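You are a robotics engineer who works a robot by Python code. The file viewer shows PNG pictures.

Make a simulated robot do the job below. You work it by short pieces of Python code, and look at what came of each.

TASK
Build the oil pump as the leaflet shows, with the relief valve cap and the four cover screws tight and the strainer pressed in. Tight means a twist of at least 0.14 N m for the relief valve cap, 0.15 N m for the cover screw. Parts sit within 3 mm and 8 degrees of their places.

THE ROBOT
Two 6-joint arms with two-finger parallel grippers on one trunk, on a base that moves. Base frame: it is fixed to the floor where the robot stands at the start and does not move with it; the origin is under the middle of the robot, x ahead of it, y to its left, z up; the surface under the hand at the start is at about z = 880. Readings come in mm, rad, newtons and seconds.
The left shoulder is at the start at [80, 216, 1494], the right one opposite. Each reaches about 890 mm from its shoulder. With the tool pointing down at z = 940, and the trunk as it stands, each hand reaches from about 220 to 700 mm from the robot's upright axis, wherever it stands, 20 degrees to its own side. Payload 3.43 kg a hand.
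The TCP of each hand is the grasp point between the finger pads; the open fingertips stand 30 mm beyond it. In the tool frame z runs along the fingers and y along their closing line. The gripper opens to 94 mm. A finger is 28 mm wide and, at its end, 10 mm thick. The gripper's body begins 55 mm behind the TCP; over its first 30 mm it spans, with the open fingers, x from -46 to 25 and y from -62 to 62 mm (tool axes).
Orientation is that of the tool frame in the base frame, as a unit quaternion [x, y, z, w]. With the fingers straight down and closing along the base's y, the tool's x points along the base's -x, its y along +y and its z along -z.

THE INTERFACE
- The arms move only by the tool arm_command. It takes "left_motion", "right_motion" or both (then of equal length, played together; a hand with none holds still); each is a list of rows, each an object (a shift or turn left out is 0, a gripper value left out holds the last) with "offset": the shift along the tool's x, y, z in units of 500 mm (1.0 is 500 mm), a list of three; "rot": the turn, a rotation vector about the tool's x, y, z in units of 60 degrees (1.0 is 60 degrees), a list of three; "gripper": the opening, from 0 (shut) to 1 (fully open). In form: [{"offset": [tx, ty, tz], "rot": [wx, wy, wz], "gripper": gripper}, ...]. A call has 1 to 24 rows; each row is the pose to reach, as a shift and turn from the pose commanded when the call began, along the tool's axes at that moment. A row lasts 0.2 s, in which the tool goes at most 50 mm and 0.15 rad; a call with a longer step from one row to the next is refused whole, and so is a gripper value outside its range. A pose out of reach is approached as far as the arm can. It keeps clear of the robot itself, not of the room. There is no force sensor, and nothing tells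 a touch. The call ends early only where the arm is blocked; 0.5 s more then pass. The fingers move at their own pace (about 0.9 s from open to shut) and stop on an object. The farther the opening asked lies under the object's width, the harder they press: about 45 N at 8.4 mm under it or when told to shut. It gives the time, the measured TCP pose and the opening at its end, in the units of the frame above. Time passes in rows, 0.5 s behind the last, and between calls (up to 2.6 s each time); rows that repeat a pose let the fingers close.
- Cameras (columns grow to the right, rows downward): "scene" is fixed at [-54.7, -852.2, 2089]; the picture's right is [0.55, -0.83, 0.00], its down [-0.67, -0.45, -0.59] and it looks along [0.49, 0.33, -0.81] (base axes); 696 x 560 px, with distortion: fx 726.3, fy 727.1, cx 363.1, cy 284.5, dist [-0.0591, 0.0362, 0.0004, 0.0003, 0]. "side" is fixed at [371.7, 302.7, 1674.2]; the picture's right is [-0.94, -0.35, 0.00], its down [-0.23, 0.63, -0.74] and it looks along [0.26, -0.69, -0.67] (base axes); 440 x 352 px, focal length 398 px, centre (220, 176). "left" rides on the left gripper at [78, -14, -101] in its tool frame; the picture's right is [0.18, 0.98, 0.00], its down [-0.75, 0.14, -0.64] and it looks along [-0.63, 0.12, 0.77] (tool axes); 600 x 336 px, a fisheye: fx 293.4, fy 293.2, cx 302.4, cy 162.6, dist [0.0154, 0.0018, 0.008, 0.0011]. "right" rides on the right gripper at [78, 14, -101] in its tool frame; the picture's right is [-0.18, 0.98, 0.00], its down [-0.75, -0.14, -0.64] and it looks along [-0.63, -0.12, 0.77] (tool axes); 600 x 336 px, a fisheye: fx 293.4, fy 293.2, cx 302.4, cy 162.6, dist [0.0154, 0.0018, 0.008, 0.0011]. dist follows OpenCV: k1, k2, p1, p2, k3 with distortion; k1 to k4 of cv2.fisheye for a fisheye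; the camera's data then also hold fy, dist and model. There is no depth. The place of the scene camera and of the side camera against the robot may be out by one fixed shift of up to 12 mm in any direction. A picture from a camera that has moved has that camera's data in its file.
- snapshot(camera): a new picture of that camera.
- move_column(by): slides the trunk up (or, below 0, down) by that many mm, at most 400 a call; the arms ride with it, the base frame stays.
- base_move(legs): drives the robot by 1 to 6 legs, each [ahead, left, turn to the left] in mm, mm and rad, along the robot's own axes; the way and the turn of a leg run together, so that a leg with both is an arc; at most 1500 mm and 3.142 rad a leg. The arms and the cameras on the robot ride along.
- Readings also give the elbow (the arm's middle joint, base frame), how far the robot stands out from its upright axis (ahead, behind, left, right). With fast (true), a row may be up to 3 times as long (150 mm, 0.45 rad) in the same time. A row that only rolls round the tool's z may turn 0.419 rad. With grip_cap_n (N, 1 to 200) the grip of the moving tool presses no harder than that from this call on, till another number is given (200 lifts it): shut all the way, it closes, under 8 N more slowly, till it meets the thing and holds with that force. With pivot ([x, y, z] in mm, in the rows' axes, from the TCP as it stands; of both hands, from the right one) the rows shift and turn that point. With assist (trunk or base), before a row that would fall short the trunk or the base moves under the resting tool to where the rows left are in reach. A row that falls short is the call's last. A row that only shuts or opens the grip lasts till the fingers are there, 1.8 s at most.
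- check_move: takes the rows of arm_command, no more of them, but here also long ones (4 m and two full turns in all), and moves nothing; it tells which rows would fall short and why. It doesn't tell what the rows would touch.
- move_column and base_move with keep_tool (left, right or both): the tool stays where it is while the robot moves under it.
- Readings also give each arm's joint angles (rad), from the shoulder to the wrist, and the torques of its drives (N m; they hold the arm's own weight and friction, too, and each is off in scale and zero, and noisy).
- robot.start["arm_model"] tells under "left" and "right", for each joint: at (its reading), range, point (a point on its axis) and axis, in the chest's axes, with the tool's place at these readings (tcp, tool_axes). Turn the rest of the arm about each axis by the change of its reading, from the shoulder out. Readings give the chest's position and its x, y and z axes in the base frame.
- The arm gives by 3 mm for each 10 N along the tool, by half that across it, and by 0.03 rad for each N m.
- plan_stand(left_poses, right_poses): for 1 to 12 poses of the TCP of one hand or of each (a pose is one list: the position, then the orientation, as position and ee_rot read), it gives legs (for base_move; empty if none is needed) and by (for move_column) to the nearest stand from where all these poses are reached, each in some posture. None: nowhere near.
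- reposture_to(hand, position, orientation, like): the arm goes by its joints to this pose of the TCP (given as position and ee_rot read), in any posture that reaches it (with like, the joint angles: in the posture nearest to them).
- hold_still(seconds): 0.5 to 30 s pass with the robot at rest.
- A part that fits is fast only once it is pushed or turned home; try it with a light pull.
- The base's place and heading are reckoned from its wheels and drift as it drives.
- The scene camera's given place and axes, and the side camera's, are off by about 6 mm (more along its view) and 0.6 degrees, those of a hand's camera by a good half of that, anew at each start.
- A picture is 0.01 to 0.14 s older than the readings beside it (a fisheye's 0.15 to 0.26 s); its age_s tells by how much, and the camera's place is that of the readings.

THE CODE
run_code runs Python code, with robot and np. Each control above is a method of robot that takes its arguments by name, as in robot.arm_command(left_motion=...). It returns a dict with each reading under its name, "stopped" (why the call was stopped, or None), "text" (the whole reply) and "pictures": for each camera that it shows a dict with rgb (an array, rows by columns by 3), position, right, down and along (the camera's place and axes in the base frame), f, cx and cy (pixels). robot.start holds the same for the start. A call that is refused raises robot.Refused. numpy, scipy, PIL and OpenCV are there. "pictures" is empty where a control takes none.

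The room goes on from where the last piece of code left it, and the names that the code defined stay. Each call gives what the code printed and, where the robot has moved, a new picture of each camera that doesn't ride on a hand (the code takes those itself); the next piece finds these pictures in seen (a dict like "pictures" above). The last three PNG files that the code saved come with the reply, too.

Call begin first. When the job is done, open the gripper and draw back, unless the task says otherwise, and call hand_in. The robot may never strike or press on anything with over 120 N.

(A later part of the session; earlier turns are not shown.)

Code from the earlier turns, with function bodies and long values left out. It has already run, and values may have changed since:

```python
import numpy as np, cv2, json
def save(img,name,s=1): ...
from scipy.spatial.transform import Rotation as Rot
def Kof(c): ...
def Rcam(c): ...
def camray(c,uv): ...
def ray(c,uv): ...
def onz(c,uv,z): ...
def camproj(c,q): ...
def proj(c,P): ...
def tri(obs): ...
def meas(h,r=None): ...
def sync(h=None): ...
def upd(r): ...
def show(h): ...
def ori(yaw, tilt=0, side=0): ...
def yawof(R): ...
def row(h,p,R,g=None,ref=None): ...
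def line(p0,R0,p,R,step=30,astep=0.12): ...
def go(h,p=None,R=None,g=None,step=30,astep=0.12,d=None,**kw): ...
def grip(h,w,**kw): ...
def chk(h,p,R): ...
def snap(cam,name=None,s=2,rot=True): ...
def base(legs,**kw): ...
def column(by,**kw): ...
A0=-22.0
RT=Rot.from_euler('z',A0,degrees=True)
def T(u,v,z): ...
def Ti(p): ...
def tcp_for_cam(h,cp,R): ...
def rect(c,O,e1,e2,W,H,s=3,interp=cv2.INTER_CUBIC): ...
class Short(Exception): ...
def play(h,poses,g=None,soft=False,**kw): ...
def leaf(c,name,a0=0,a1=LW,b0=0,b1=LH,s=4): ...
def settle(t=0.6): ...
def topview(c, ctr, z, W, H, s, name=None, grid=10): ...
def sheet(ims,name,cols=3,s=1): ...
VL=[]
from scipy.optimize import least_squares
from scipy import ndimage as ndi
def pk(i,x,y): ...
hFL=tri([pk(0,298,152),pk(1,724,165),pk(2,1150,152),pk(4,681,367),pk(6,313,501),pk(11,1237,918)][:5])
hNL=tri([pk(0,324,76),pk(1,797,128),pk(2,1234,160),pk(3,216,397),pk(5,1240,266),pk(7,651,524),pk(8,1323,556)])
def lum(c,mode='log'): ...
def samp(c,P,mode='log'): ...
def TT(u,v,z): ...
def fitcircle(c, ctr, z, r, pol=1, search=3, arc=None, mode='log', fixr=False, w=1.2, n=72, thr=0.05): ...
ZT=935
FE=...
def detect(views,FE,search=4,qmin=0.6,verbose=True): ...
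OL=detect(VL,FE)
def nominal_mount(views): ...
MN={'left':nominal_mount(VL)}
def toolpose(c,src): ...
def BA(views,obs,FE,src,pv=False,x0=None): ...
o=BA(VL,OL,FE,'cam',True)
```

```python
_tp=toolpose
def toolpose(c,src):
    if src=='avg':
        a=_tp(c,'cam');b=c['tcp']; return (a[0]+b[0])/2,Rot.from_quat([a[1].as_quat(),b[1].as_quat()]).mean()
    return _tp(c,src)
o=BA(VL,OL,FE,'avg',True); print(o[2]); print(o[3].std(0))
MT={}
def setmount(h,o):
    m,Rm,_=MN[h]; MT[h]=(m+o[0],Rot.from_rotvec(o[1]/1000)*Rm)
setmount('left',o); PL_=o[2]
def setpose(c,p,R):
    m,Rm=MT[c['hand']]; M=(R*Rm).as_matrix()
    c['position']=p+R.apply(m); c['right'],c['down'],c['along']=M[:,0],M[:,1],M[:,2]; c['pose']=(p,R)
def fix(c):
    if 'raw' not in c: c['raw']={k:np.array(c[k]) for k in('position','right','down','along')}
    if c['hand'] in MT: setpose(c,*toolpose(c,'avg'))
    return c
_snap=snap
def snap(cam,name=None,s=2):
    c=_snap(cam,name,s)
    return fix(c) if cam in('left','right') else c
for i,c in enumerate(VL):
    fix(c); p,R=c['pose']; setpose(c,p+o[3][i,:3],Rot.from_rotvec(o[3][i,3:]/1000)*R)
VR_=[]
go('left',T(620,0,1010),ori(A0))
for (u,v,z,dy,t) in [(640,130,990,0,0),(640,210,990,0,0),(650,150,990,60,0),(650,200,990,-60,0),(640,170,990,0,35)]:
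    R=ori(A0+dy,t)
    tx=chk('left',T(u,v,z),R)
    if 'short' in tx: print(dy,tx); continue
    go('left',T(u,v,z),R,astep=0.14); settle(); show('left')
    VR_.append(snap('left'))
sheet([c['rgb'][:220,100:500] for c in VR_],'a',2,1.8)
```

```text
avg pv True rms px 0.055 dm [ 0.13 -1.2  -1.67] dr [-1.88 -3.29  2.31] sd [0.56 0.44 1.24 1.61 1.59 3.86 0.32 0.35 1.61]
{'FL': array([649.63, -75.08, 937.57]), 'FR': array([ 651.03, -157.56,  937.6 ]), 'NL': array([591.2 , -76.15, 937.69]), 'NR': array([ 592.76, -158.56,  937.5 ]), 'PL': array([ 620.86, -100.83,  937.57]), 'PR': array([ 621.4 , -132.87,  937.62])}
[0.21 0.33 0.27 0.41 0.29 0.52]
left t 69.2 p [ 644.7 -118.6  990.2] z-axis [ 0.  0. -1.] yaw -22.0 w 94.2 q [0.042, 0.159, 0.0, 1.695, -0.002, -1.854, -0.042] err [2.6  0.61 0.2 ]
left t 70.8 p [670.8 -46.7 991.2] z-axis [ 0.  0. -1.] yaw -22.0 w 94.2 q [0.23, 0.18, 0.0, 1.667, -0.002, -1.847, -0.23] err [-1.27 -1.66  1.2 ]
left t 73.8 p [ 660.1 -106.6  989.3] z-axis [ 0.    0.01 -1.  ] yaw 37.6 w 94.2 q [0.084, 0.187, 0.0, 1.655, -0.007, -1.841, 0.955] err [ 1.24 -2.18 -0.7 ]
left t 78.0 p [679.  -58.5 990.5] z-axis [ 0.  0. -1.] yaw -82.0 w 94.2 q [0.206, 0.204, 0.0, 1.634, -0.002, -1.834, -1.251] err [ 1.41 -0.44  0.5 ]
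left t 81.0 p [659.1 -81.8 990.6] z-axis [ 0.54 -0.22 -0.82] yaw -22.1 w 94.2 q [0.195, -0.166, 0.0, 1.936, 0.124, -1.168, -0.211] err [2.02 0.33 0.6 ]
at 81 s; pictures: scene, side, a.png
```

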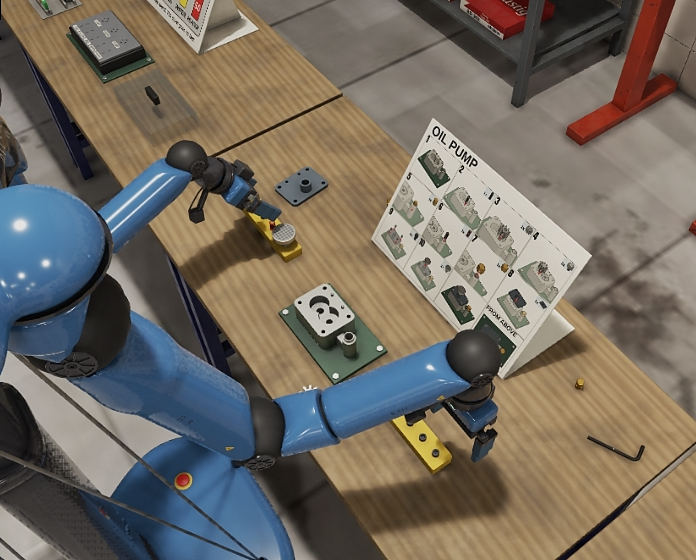

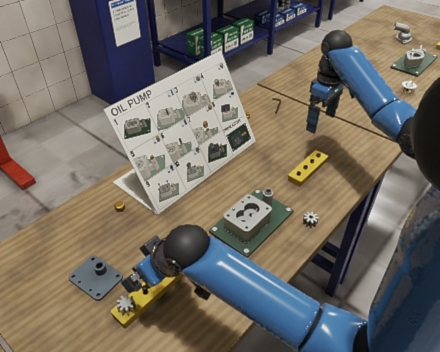

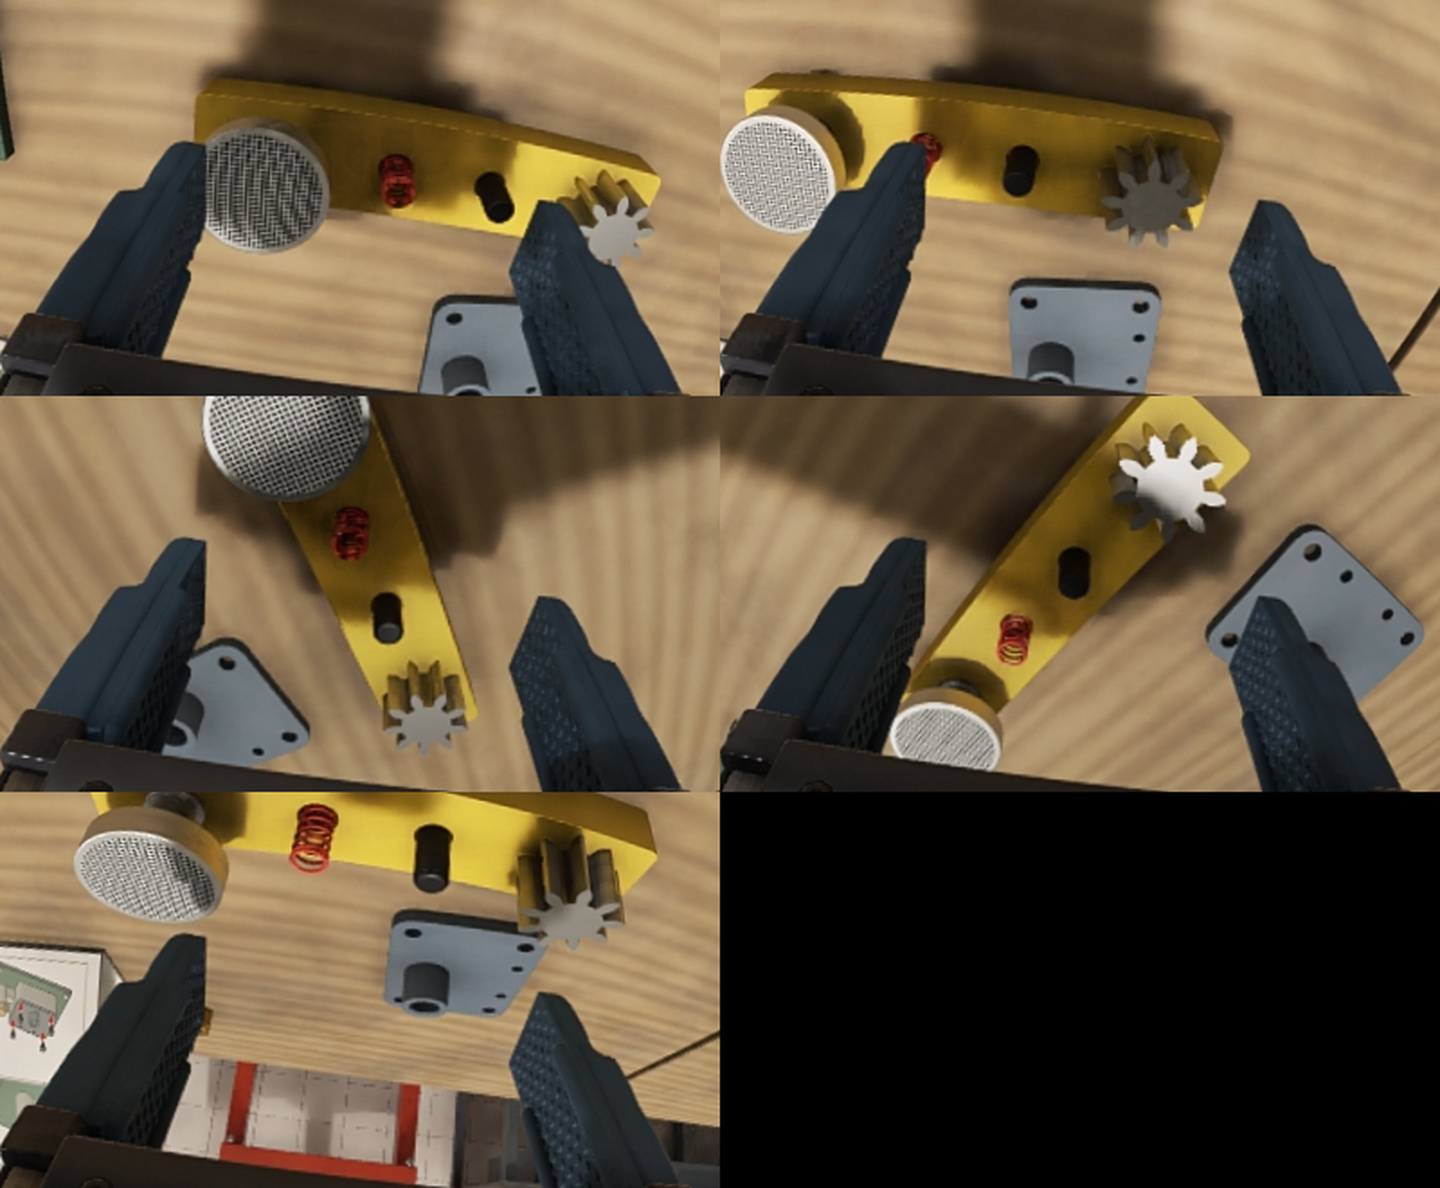

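```python
def pk(i,x,y): return (VR_[i],((x%720)/1.8+100,(y%396)/1.8))
for n,o_ in dict(pin=[pk(0,500,210),pk(1,1018,183),pk(2,388,632),pk(3,1074,586),pk(4,432,881)],
  spring=[pk(0,399,193),pk(2,348,545),pk(3,1012,652),pk(4,309,858)],
  gear=[pk(0,617,232),pk(1,1151,207),pk(2,425,723),pk(3,1172,487),pk(4,573,918)],
  strainer=[pk(0,265,194),pk(1,780,174),pk(3,945,738),pk(4,147,877)],
  rackcorner=[pk(0,659,182),pk(1,1221,141),pk(4,657,852)],
  coverhole=[pk(0,454,318),pk(1,1029,302),pk(2,227,663),pk(3,1229,640),pk(4,413,933)],
  ).items():
    p,e=tri(o_); print(n,Ti(p),e)
def pk(i,x,y): return (VL[i],(x%480+60,y%240))
for n,o_ in dict(tower=[pk(0,107,94),pk(3,371,266),pk(5,1112,409),pk(6,227,670),pk(7,774,637),pk(8,1136,629),pk(9,73,803),pk(10,573,750)],
   floorL=[pk(1,739,106),pk(3,221,331),pk(6,251,522),pk(7,711,521),pk(8,1278,582)],
   boltNL=[pk(0,352,31),pk(1,824,108),pk(4,779,338),pk(5,1316,320),pk(7,623,497),pk(8,1333,501),pk(9,290,737),pk(11,1283,800)]).items():
    p,e=tri(o_); print(n,Ti(p),e)
```

```text
pin [656.54 186.   920.91] [array([-0.6,  0.4]), array([0.3, 0.2]), array([0.2, 0.8]), array([-0.3, -1.9]), array([-2. ,  0.3])]
spring [657.72 145.99 919.61] [array([-0.8,  0.3]), array([0.6, 0.1]), array([ 0.3, -1.4]), array([-0.9,  1. ])]
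gear [655.51 237.04 923.24] [array([-2.6,  1.5]), array([ 1.9, -0.8]), array([0.9, 0.9]), array([-0.9, -2. ]), array([-1.7,  0.4])]
strainer [657.03  97.34 934.42] [array([-1.7, -1.3]), array([0.5, 0.5]), array([-0.5,  0.2]), array([1.9, 0.7])]
rackcorner [634.4  263.43 899.56] [array([-0.2, -2.2]), array([1.2, 1.4]), array([-1.3,  0.9])]
coverhole [743.33 197.82 887.39] [array([-0.3,  0.1]), array([0.2, 0.2]), array([0.1, 0.7]), array([-0.2, -1.2]), array([-1.1,  0.1])]
tower [ 622.79 -202.86  943.94] [array([1.4, 1.3]), array([-2.2, -1.8]), array([-1.9,  1.4]), array([0.3, 0.1]), array([0.8, 2.3]), array([ 0.7, -0.5]), array([-0.8, -2.9]), array([ 3.4, -0.2])]
floorL [ 621.09 -100.85  913.14] [array([-0.7, -0.1]), array([-0.5,  0.3]), array([-0. , -0.2]), array([-1.3, -0.3]), array([-1.1,  0.5])]
boltNL [573.52 -65.48 940.94] [array([-0.1, 23.6]), array([ 4.4, 23. ]), array([-0.9, 14.8]), array([-76.6, -91.2]), array([-3.1, 29.7]), array([ 7. , 29.3]), array([-13.2,  17.6]), array([-1.5, 19.3])]
at 81 s; pictures: none, as the robot has not moved
```

```python
def multi(views,ctr,z,r,pol=1,search=2,arc=None,mode='log',qmin=0.5,verbose=True,**kw):
    ob=[]
    for i,c in enumerate(views):
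        f=fitcircle(c,ctr,z,r,pol,search,arc,mode,**kw)
        if f and f['q']>=qmin:
            ob.append((c,f))
            if verbose: print('  ',i,'%.2f %.2f r%.2f q%.2f'%(f['u'],f['v'],f['r'],f['q']))
    if len(ob)>=2:
        p,e=tri([(c,f['uv']) for c,f in ob]); p=Ti(p)
        rr=np.median([f['r']*(c['position'][2]-p[2])/(c['position'][2]-z) for c,f in ob])
        print(' ->',p,'r %.2f'%rr,'maxres',np.abs(e).max()); return p,rr
print('floorL');multi(VL,(620.86,-100.83),913.3,6,qmin=0.7)
print('floorR');multi(VL,(621.4,-132.87),913.3,6,qmin=0.7)
print('tower in');multi(VL,(622.7,-202.9),944,8,qmin=0.6)
print('tower out');multi(VL,(622.7,-202.9),944,9.7,pol=-1,qmin=0.5)
ims=[topview(c,(656.5,186),921,40,40,8,grid=0) for c in VR_]+[topview(c,(657.7,146),919.6,40,40,8,grid=0) for c in VR_]+[topview(VL[i],(622.7,-202.9),944,40,40,8,grid=0) for i in(3,5,7,9,10)]
ims=[(255*(i/255.)**0.6).astype(np.uint8) for i in ims]
sheet(ims,'a',5)
sheet([topview(c,(655.5,237),923.3,50,50,8,grid=10) for c in VR_[1:4]]+[topview(VL[i],(510,-240),904,80,80,5,grid=10) for i in(3,5,7)],'b',3)
```

```text
floorL
   1 620.71 -100.98 r7.42 q0.75
   7 621.04 -100.69 r7.53 q0.82
 -> [ 620.9  -100.77  912.81] r 7.49 maxres 0.1
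floorR
   2 621.24 -132.58 r6.71 q0.75
   4 621.33 -132.83 r6.45 q0.83
 -> [ 621.25 -132.89  913.87] r 6.56 maxres 0.1
tower in
   0 625.81 -203.88 r8.13 q0.67
   3 620.07 -202.98 r8.39 q1.00
   7 621.31 -206.11 r7.99 q0.85
   9 625.56 -204.55 r8.13 q0.99
 -> [ 622.54 -201.43  949.49] r 7.85 maxres 0.3
tower out
   0 626.07 -203.73 r9.78 q0.65
   3 620.03 -202.96 r9.72 q0.90
   9 625.73 -204.62 r9.74 q0.92
 -> [ 622.64 -201.3   949.69] r 9.42 maxres 0.5
at 81 s; pictures: a.png, b.png
```

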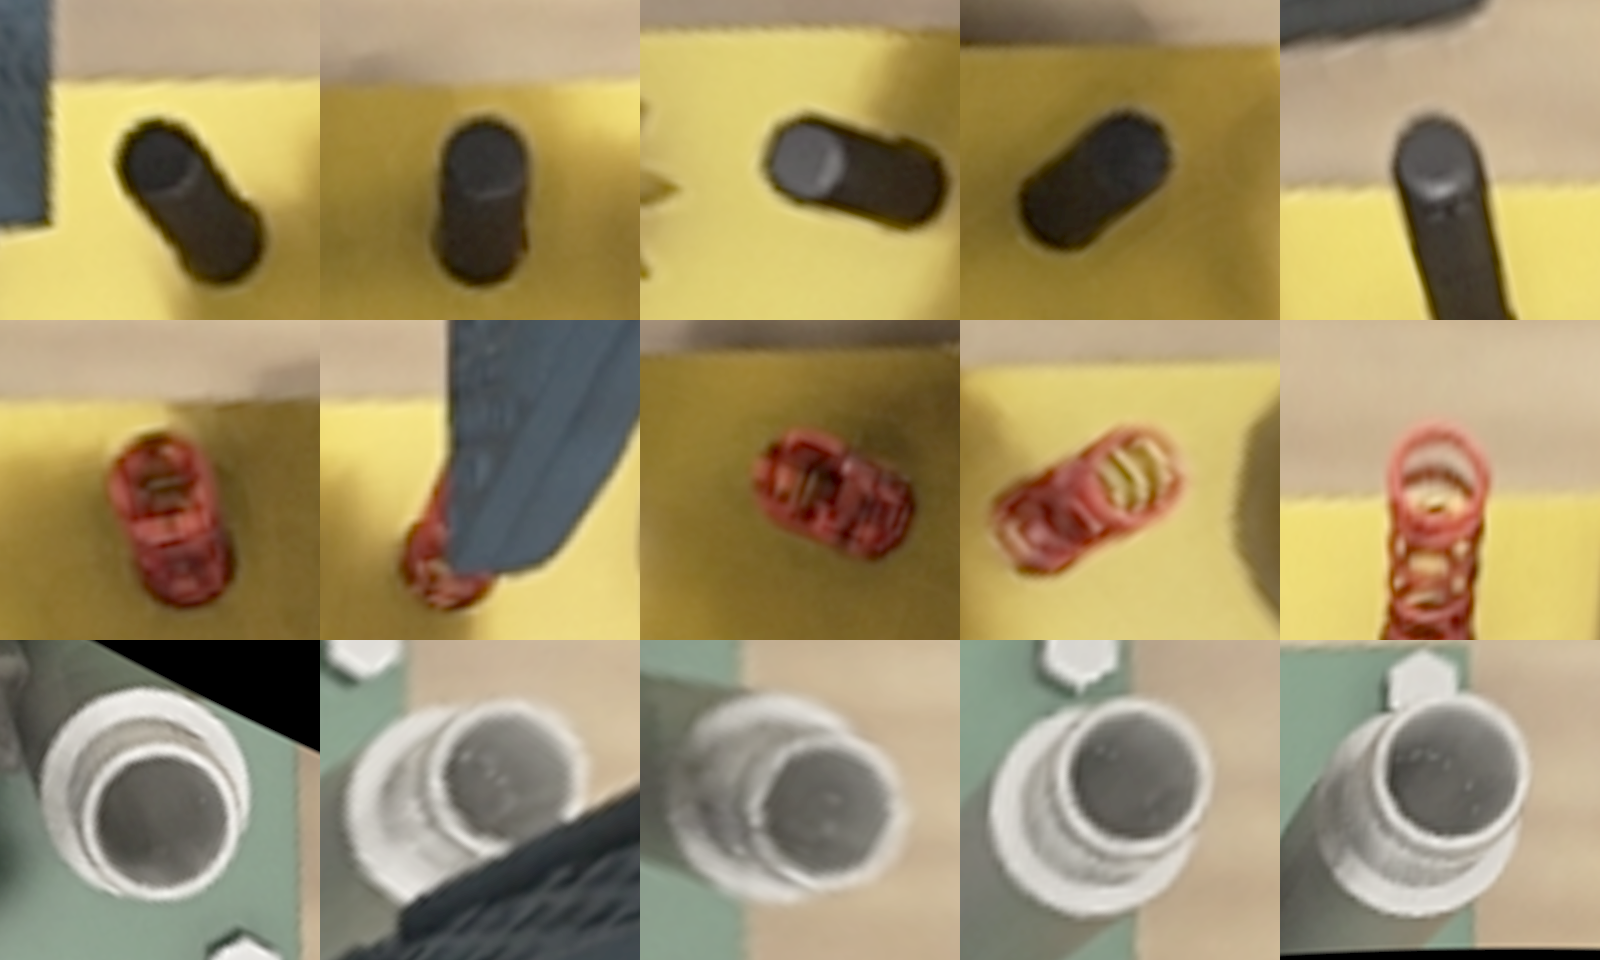

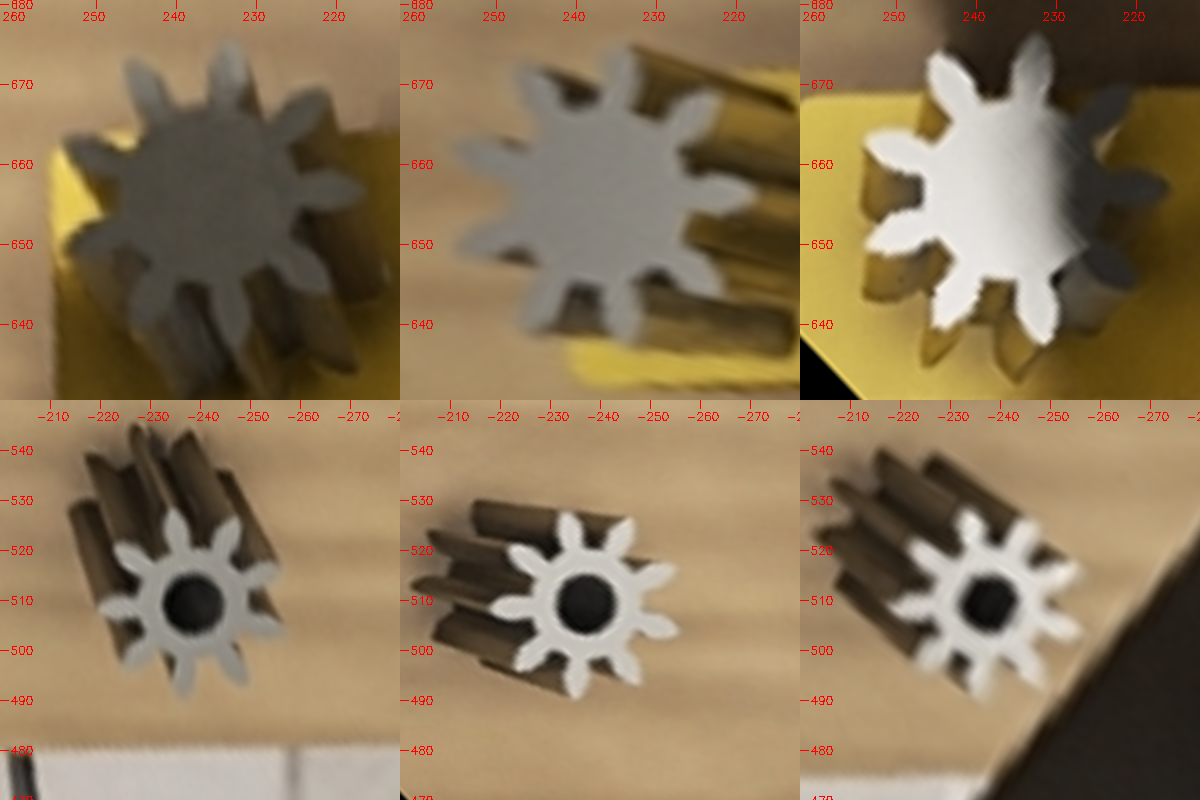

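```python
def toolcam(c):
    m,Rm=MT[c['hand']]; M=Rm.as_matrix(); d={k:c[k] for k in('rgb','f','fy','cx','cy','dist','model')}
    d.update(position=m,right=M[:,0],down=M[:,1],along=M[:,2]); return d
def zoom(c,box,s,name=None,pts=None,lines=None,gam=0.7):
    x0,y0,x1,y1=[int(round(b)) for b in box]
    im=cv2.warpAffine(c['rgb'],np.array([[s,0,-x0*s],[0,s,-y0*s]],float),((x1-x0)*s,(y1-y0)*s),flags=cv2.INTER_CUBIC)
    im=(255*(im/255.)**gam).astype(np.uint8).copy()
    for P in (pts if pts is not None else []):
        q=(proj(c,P)-[x0,y0])*s; cv2.drawMarker(im,(int(round(q[0])),int(round(q[1]))),(255,0,0),0,9,1)
    for L in (lines or []):
        q=(proj(c,np.array(L))-[x0,y0])*s
        for a in q[::1]: cv2.circle(im,(int(round(a[0])),int(round(a[1]))),1,(0,255,0),-1)
    if name: save(im,name+'.png')
    return im
def ring(ctr,r,n=36,ax=None):
    a=np.linspace(0,2*np.pi,n,endpoint=False); return np.array(ctr,float)+np.c_[r*np.cos(a),r*np.sin(a),0*a]
def fingerpts(w): return [np.array([x,y*w/2,30.]) for x in(-14,14) for y in(-1,1)]
c=VR_[0]; tc=toolcam(c)
a=zoom(tc,(170,60,250,170),7,pts=fingerpts(c['w']));b=zoom(tc,(360,90,440,200),7,pts=fingerpts(c['w']))
sheet([a,b],'a',2)
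PIN=np.array([656.5,186.0,921.0])
go('left',T(645,180,1000),ori(A0))
go('left',T(PIN[0],PIN[1],975),ori(A0-90),g=30,astep=0.14); settle(); show('left')
c=snap('left');tc=toolcam(c)
zoom(c,(220,40,400,200),6,'b',pts=[c['pose'][0]+c['pose'][1].apply(p) for p in fingerpts(c['w'])],lines=[ring(T(*PIN),5.5)]);
```

```text
left t 86.0 p [678.1 -73.7 975.1] z-axis [-0. -0. -1.] yaw -112.0 w 30.3 q [0.169, 0.211, 0.0, 1.574, 0.002, -1.787, -1.738] err [-0.27 -0.23  0.1 ]
at 86 s; pictures: scene, side, a.png, b.png
```

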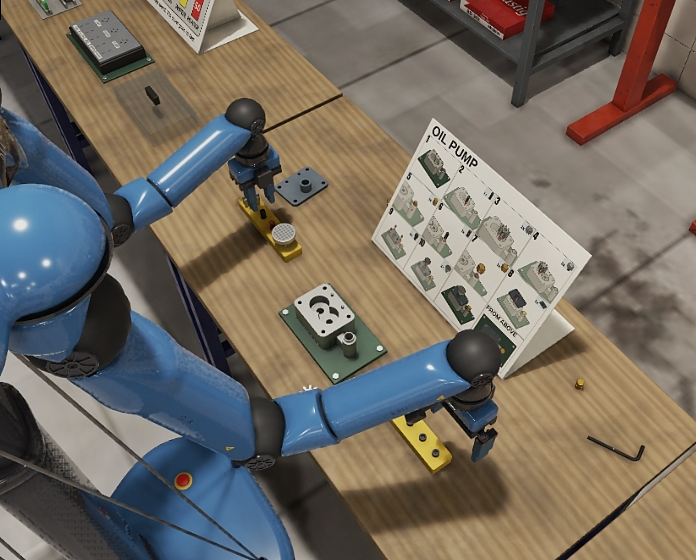

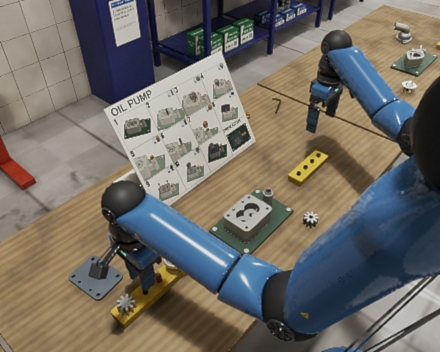

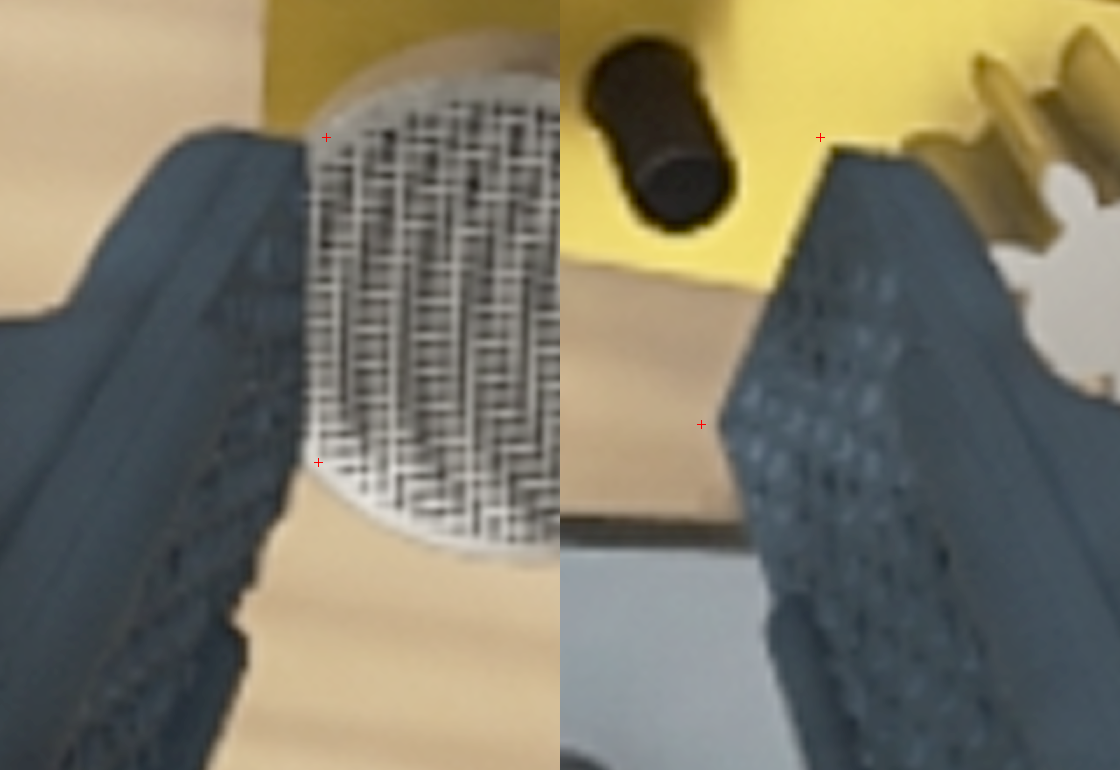

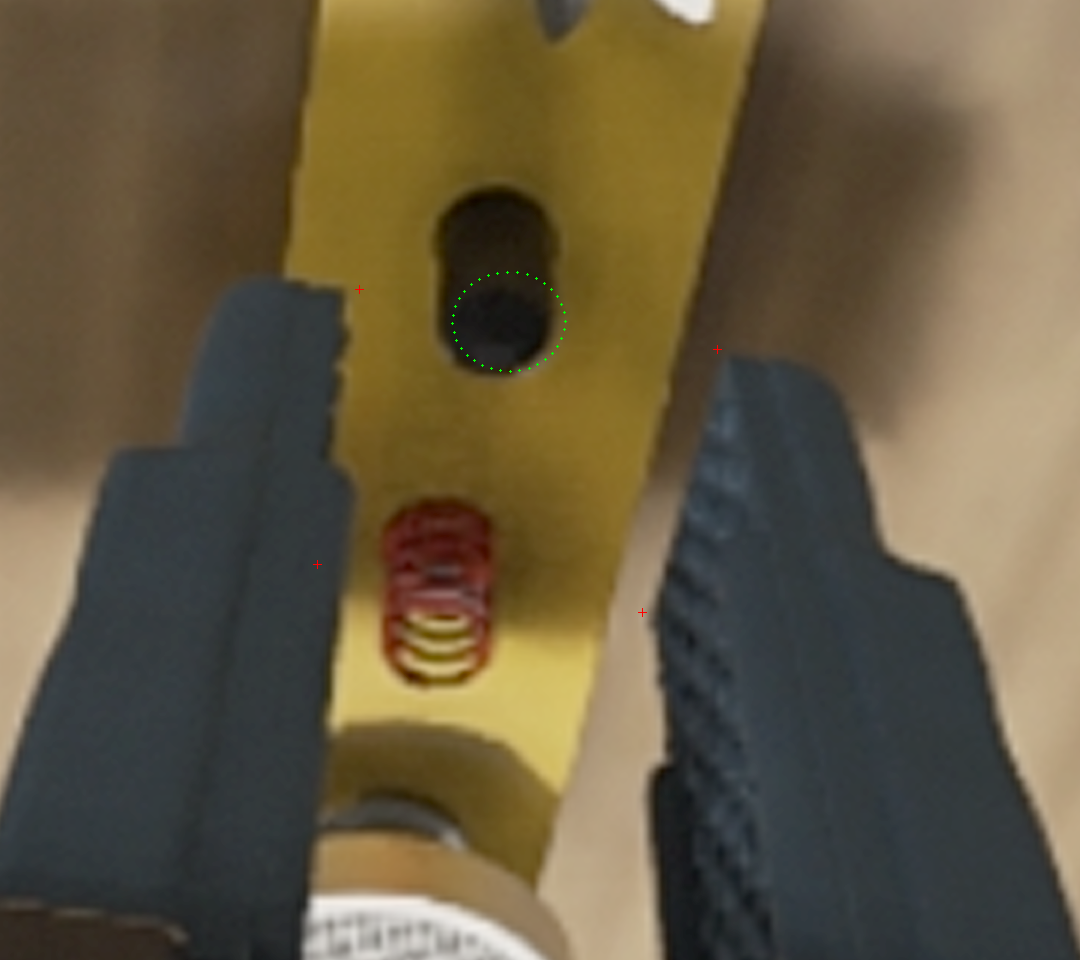

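```python
def fararc(c,ctr,half=85):
    d=np.array(ctr[:2])-Ti(c['position'])[:2]; a=np.degrees(np.arctan2(d[1],d[0])); return (a-half,a+half)
def pin_top(c,g,r=5.4,z=921,search=3):
    f=fitcircle(c,g,z,r,1,search,fararc(c,g),mode='log'); return f
f=pin_top(c,PIN); print(f)
d=T(f['u'],f['v'],0)-c['pose'][0]*[1,1,0]; print(Ti(d))
go('left',d=d+[0,0,-31],step=15); settle()
c=snap('left'); f=pin_top(c,PIN); print(f); show('left'); print(Ti(c['pose'][0]))
zoom(c,(220,40,400,200),6,'b',lines=[ring(T(f['u'],f['v'],921),f['r'])]);
```

```text
{'u': np.float64(655.1905312932411), 'v': np.float64(185.2688740261328), 'r': np.float64(5.601618616400289), 'q': np.float64(0.9027777777777778), 'z': 921, 'uv': array([302.32,  94.38])}
[-1.48  0.45  0.  ]
{'u': np.float64(655.475356773873), 'v': np.float64(184.93735101316767), 'r': np.float64(5.2844471728420075), 'q': np.float64(1.0), 'z': 921, 'uv': array([304.19, 125.96])}
left t 87.6 p [677.7 -71.9 944. ] z-axis [-0. -0. -1.] yaw -111.9 w 30.3 q [0.173, 0.204, 0.0, 1.485, 0.002, -1.691, -1.742] err [0.53 0.6  0.  ]
[655.64 186.38 943.98]
at 88 s; pictures: scene, side, b.png
```

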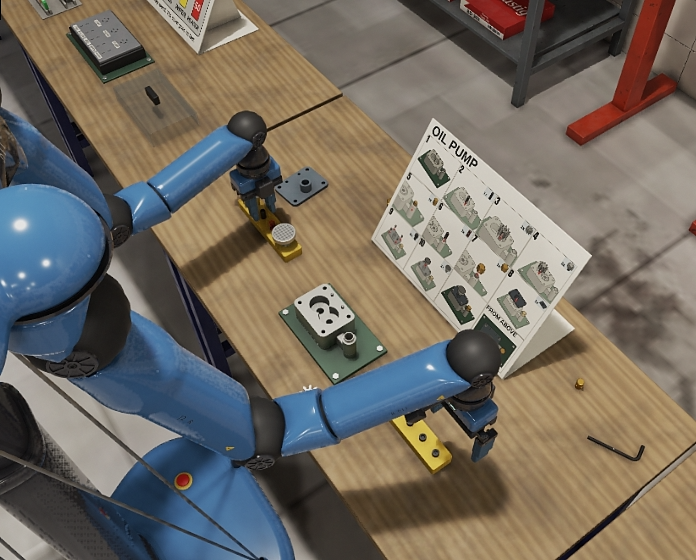

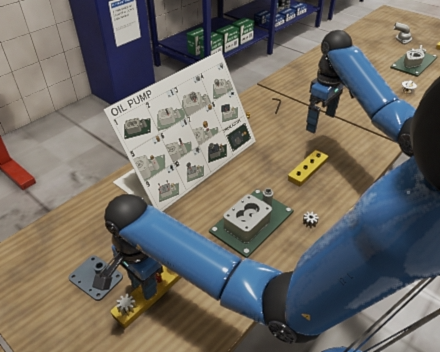

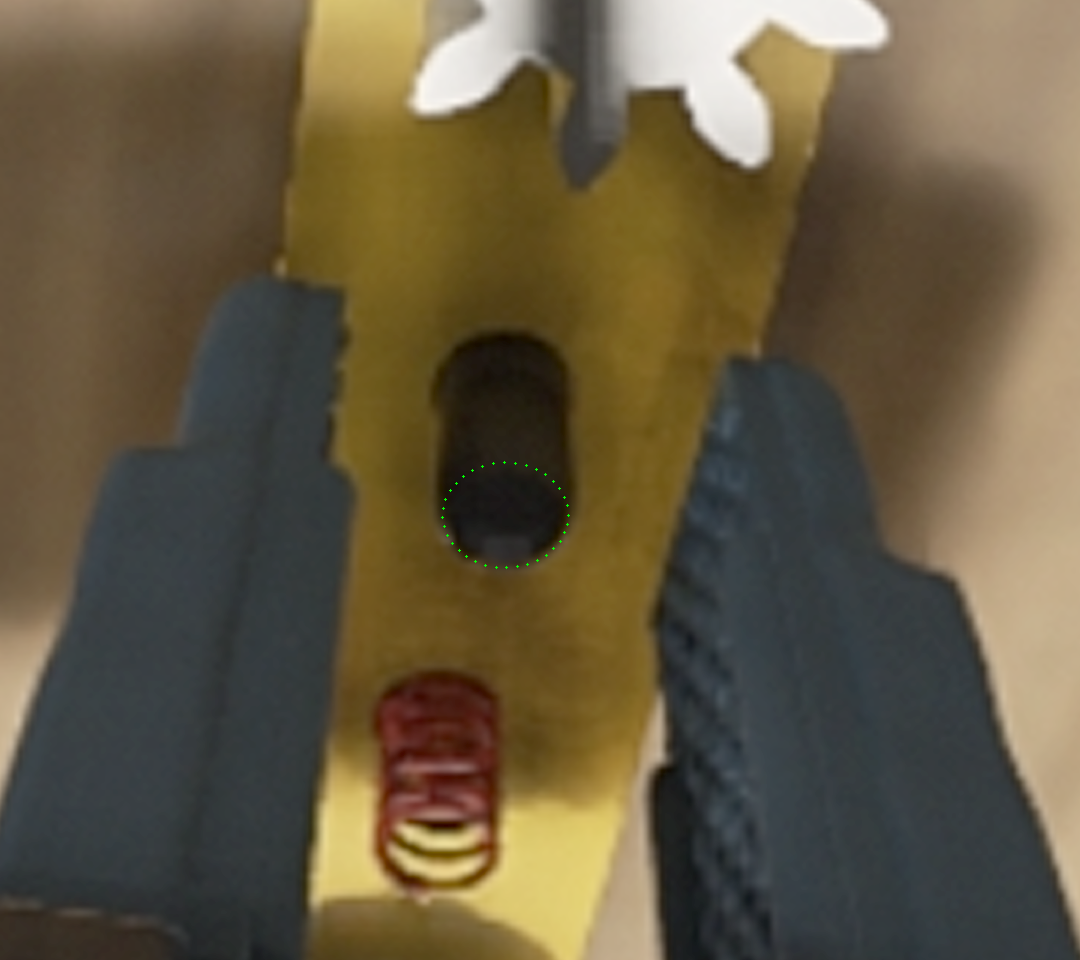

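```python
go('left',d=T(0,-1,0))
c0=snap('left'); f=pin_top(c0,PIN); p,R=c0['pose']; pin_tool=R.inv().apply(T(f['u'],f['v'],921)-p); print(pin_tool,f['r'])
print(grip('left',0,grip_cap_n=30)); settle(); show('left')
c1=snap('left')
go('left',d=[0,0,12],step=4); go('left',d=[0,0,38],step=12); settle(); show('left')
c2=snap('left')
sheet([zoom(c,(250,50,360,170),6,lines=[ring(c['pose'][0]+c['pose'][1].apply(pin_tool),5.4)]) for c in(c1,c2)],'b',2)
```

```text
[-0.98  0.5  23.65] 5.256824753886705
10.5
left t 90.4 p [678.1 -74.3 945.2] z-axis [ 0.  0. -1.] yaw -111.9 w 10.5 q [0.166, 0.202, 0.0, 1.491, -0.003, -1.689, -1.735] err [ 1.31 -0.87  1.2 ]
left t 93.2 p [680.  -74.1 993.6] z-axis [ 0.  0. -1.] yaw -111.9 w 10.5 q [0.169, 0.215, 0.0, 1.628, -0.003, -1.84, -1.738] err [ 3.21 -0.67 -0.4 ]
at 93 s; pictures: scene, side, b.png
```

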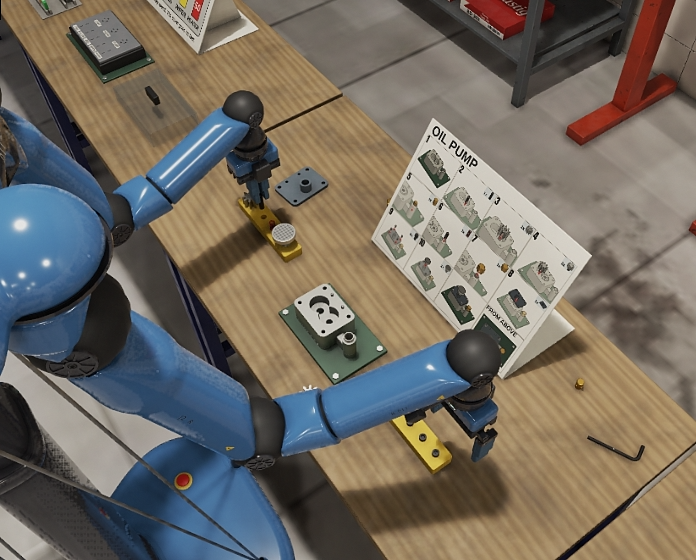

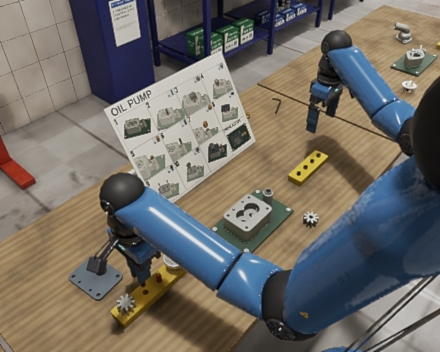

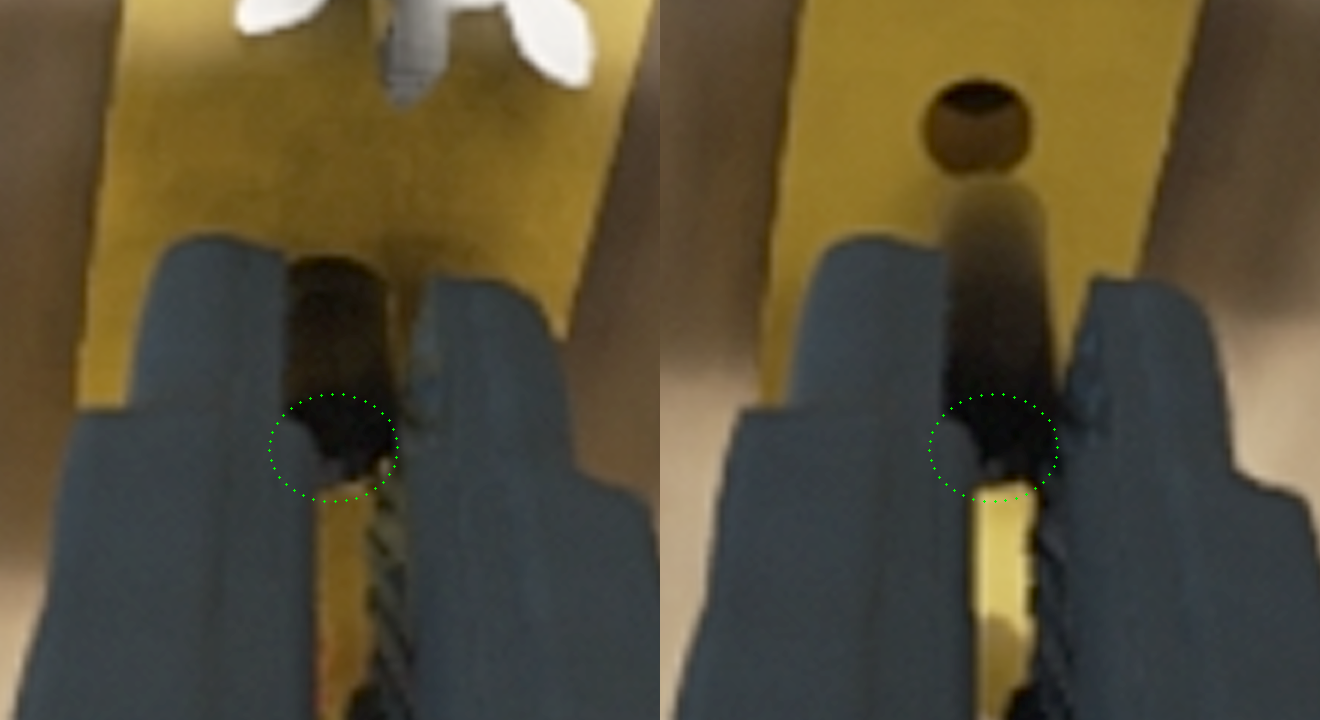

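```python
go('left',T(640,230,1020),step=30)
VRc=[]
go('right',T(620,-250,1020),ori(A0),step=40)
for (u,v,z,dy,t) in [(615,-125,995,0,0),(615,-135,995,45,0),(620,-135,995,90,0),(620,-130,1000,130,0),(600,-140,1030,60,0),(615,-120,995,-45,0),(620,-125,995,-90,0),(620,-120,1020,-130,0),(590,-150,1000,-20,0),(605,-100,1025,0,0),(620,-135,1000,0,18),(600,-125,1000,0,-8),(620,-170,1000,80,25)]:
    R=ori(A0+dy,t)
    tx=chk('right',T(u,v,z),R)
    if 'short' in tx: print(dy,tx); continue
    go('right',T(u,v,z),R,astep=0.14); settle(); show('right')
    VRc.append(snap('right'))
sheet([c['rgb'][:240,60:540] for c in VRc],'a',3)
FE={k:(*PL_[k],r,arc) for k,(u,v,z,r,arc) in FE.items()}
for k in('FL','FR','NL','NR'): FE[k]=FE[k][:3]+(3.93,None)
FE['TW']=(622.55,-201.4,949.55,7.9,None)
OR=detect(VRc,FE,search=6)
```

```text
right t 98.3 p [ 522.1 -344.1  995. ] z-axis [ 0. -0. -1.] yaw -21.9 w 93.9 q [-0.475, 0.208, 0.0, 1.642, -0.002, -1.85, 0.471] err [-1.29  2.18  0.  ]
right t 100.4 p [ 519.3 -353.8  995.3] z-axis [ 0.  0. -1.] yaw 23.2 w 93.9 q [-0.45, 0.197, 0.0, 1.656, 0.002, -1.852, -0.339] err [-0.35  1.75  0.3 ]
right t 102.6 p [ 524.1 -355.   996.4] z-axis [-0. -0. -1.] yaw 68.1 w 93.9 q [-0.445, 0.213, 0.0, 1.637, 0.002, -1.852, -1.129] err [-0.18  2.43  1.4 ]
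right t 104.6 p [ 526.  -351.3 1000.9] z-axis [-0.  0. -1.] yaw 108.2 w 93.9 q [-0.454, 0.222, 0.0, 1.641, 0.003, -1.864, -1.819] err [-0.16  1.49  0.9 ]
right t 107.4 p [ 504.5 -353.5 1031. ] z-axis [ 0. -0. -1.] yaw 38.3 w 93.9 q [-0.456, 0.178, 0.0, 1.792, -0.003, -1.972, -0.599] err [0.63 1.07 1.  ]
right t 111.2 p [ 524.6 -340.7  995.9] z-axis [-0.  0. -1.] yaw -66.9 w 93.9 q [-0.48, 0.218, 0.0, 1.628, 0.003, -1.848, 1.262] err [-0.67  0.95  0.9 ]
right t 113.3 p [ 526.9 -346.7  995.7] z-axis [-0.  0. -1.] yaw -111.6 w 93.9 q [-0.463, 0.223, 0.0, 1.621, 0.005, -1.847, 2.028] err [-1.13  1.45  0.7 ]
right t 115.3 p [ 530.7 -342.  1020.9] z-axis [-0.01  0.01 -1.  ] yaw -151.9 w 93.9 q [-0.475, 0.248, 0.0, 1.669, 0.003, -1.92, 2.742] err [0.8  1.52 0.9 ]
right t 119.1 p [ 491.6 -359.3 1000.7] z-axis [ 0.  0. -1.] yaw -41.9 w 93.9 q [-0.442, 0.124, 0.0, 1.768, 0.002, -1.894, 0.789] err [0.75 0.8  0.7 ]
right t 120.7 p [ 521.5 -319.  1025.6] z-axis [-0. -0. -1.] yaw -22.0 w 93.9 q [-0.532, 0.236, 0.0, 1.698, 0.0, -1.936, 0.532] err [-1.99  0.36  0.6 ]
right t 122.3 p [ 523.1 -356.2 1001.7] z-axis [ 0.29 -0.11 -0.95] yaw -22.0 w 93.9 q [-0.517, 0.052, 0.0, 1.824, -0.15, -1.6, 0.492] err [-1.18  1.23  1.7 ]
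right t 124.8 p [ 508.9 -338.  1000.5] z-axis [-0.13  0.05 -0.99] yaw -21.6 w 93.9 q [-0.457, 0.244, 0.0, 1.602, 0.066, -1.97, 0.471] err [-0.58  2.66  0.5 ]
right t 127.9 p [ 510.3 -388.5  998.9] z-axis [ 0.22  0.36 -0.91] yaw 58.1 w 93.9 q [-0.169, 0.065, 0.0, 1.777, 0.412, -1.676, -1.154] err [-0.87  1.38 -1.1 ]
0  FL(646.2 -74.4 r3.9 q1.0) FR(646.9 -156.0 r3.9 q1.0) NL(588.5 -75.3 r3.9 q1.0) NR(589.5 -156.8 r4.0 q1.0) PL(617.6 -99.8 r19.6 q0.9) PR(618.0 -131.4 r19.6 q1.0)
1  FL(648.5 -75.8 r3.9 q0.9) FR(649.5 -158.3 r4.0 q1.0) NR(591.4 -159.2 r4.0 q1.0) PL(619.7 -101.6 r19.8 q0.8) PR(620.1 -133.7 r19.7 q0.9) TW(621.0 -202.2 r7.9 q0.8)
2  FL(649.4 -78.0 r3.9 q1.0) FR(650.8 -160.1 r4.0 q0.9) NL(591.1 -78.7 r3.9 q1.0) PL(620.7 -103.6 r19.7 q0.9) PR(621.3 -135.4 r19.8 q1.0)
3  FL(652.4 -78.6 r3.9 q1.0) FR(653.6 -160.2 r4.1 q0.8) NL(594.5 -79.3 r3.8 q1.0) PL(623.7 -104.0 r19.7 q0.7) PR(624.3 -135.6 r19.8 q0.8)
4  FL(646.8 -78.1 r3.8 q0.9) FR(648.0 -159.8 r3.9 q1.0) NL(589.4 -78.8 r3.7 q0.9) NR(590.6 -160.6 r4.0 q0.8) PL(618.4 -103.4 r19.5 q0.8) PR(618.9 -135.3 r19.5 q0.8) TW(619.6 -203.4 r7.7 q0.6)
5  FL(648.5 -72.6 r4.0 q1.0) FR(649.3 -154.2 r3.9 q0.9) NL(590.4 -73.4 r4.0 q0.7) NR(591.5 -154.9 r3.8 q1.0) PL(619.8 -98.1 r19.7 q0.7) PR(620.1 -129.7 r19.6 q1.0) TW(620.8 -197.1 r7.7 q1.0)
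6  FR(653.2 -152.8 r4.0 q1.0) NL(594.1 -71.7 r3.9 q0.9) NR(595.6 -153.5 r3.7 q0.8) PL(623.4 -96.1 r19.7 q0.7) PR(623.8 -128.1 r19.7 q1.0) TW(624.7 -195.8 r7.8 q0.9)
7  FR(653.9 -156.6 r3.8 q0.8) NL(594.5 -75.0 r3.9 q1.0) PR(624.3 -131.8 r19.7 q0.9) TW(625.3 -200.3 r7.8 q0.7)
8  FR(648.5 -155.6 r3.8 q0.9) NL(589.5 -74.3 r3.9 q1.0) NR(590.4 -156.4 r4.0 q1.0) PR(619.1 -130.9 r19.7 q1.0) TW(619.1 -199.3 r7.9 q0.7)
9  FL(648.0 -74.7 r3.8 q1.0) FR(648.7 -156.4 r3.9 q1.0) NL(590.1 -75.5 r4.0 q1.0) NR(591.2 -157.2 r3.9 q1.0) PL(619.4 -100.2 r19.6 q0.9) PR(619.7 -131.8 r19.6 q1.0) TW(620.1 -199.6 r7.6 q0.7)
10  FR(646.5 -154.0 r3.9 q1.0) NL(588.1 -73.7 r3.9 q0.6) NR(589.3 -155.1 r3.9 q1.0) PL(617.3 -98.0 r19.6 q1.0) PR(617.6 -129.8 r19.5 q1.0) TW(617.9 -197.2 r7.6 q0.9)
11  FL(646.9 -72.9 r3.9 q1.0) FR(647.5 -155.1 r3.9 q1.0) NL(588.7 -73.7 r4.1 q0.7) NR(589.7 -156.0 r4.0 q1.0) PL(618.0 -98.5 r19.7 q0.9) PR(618.3 -130.4 r19.7 q1.0)
12  FL(646.8 -81.0 r3.8 q0.7) FR(648.1 -161.9 r3.9 q1.0) NL(589.7 -81.4 r3.9 q0.9) NR(591.2 -162.5 r3.8 q1.0) PL(618.7 -105.7 r19.3 q0.8) PR(619.2 -137.6 r19.3 q0.7)
at 128 s; pictures: scene, side, a.png
```

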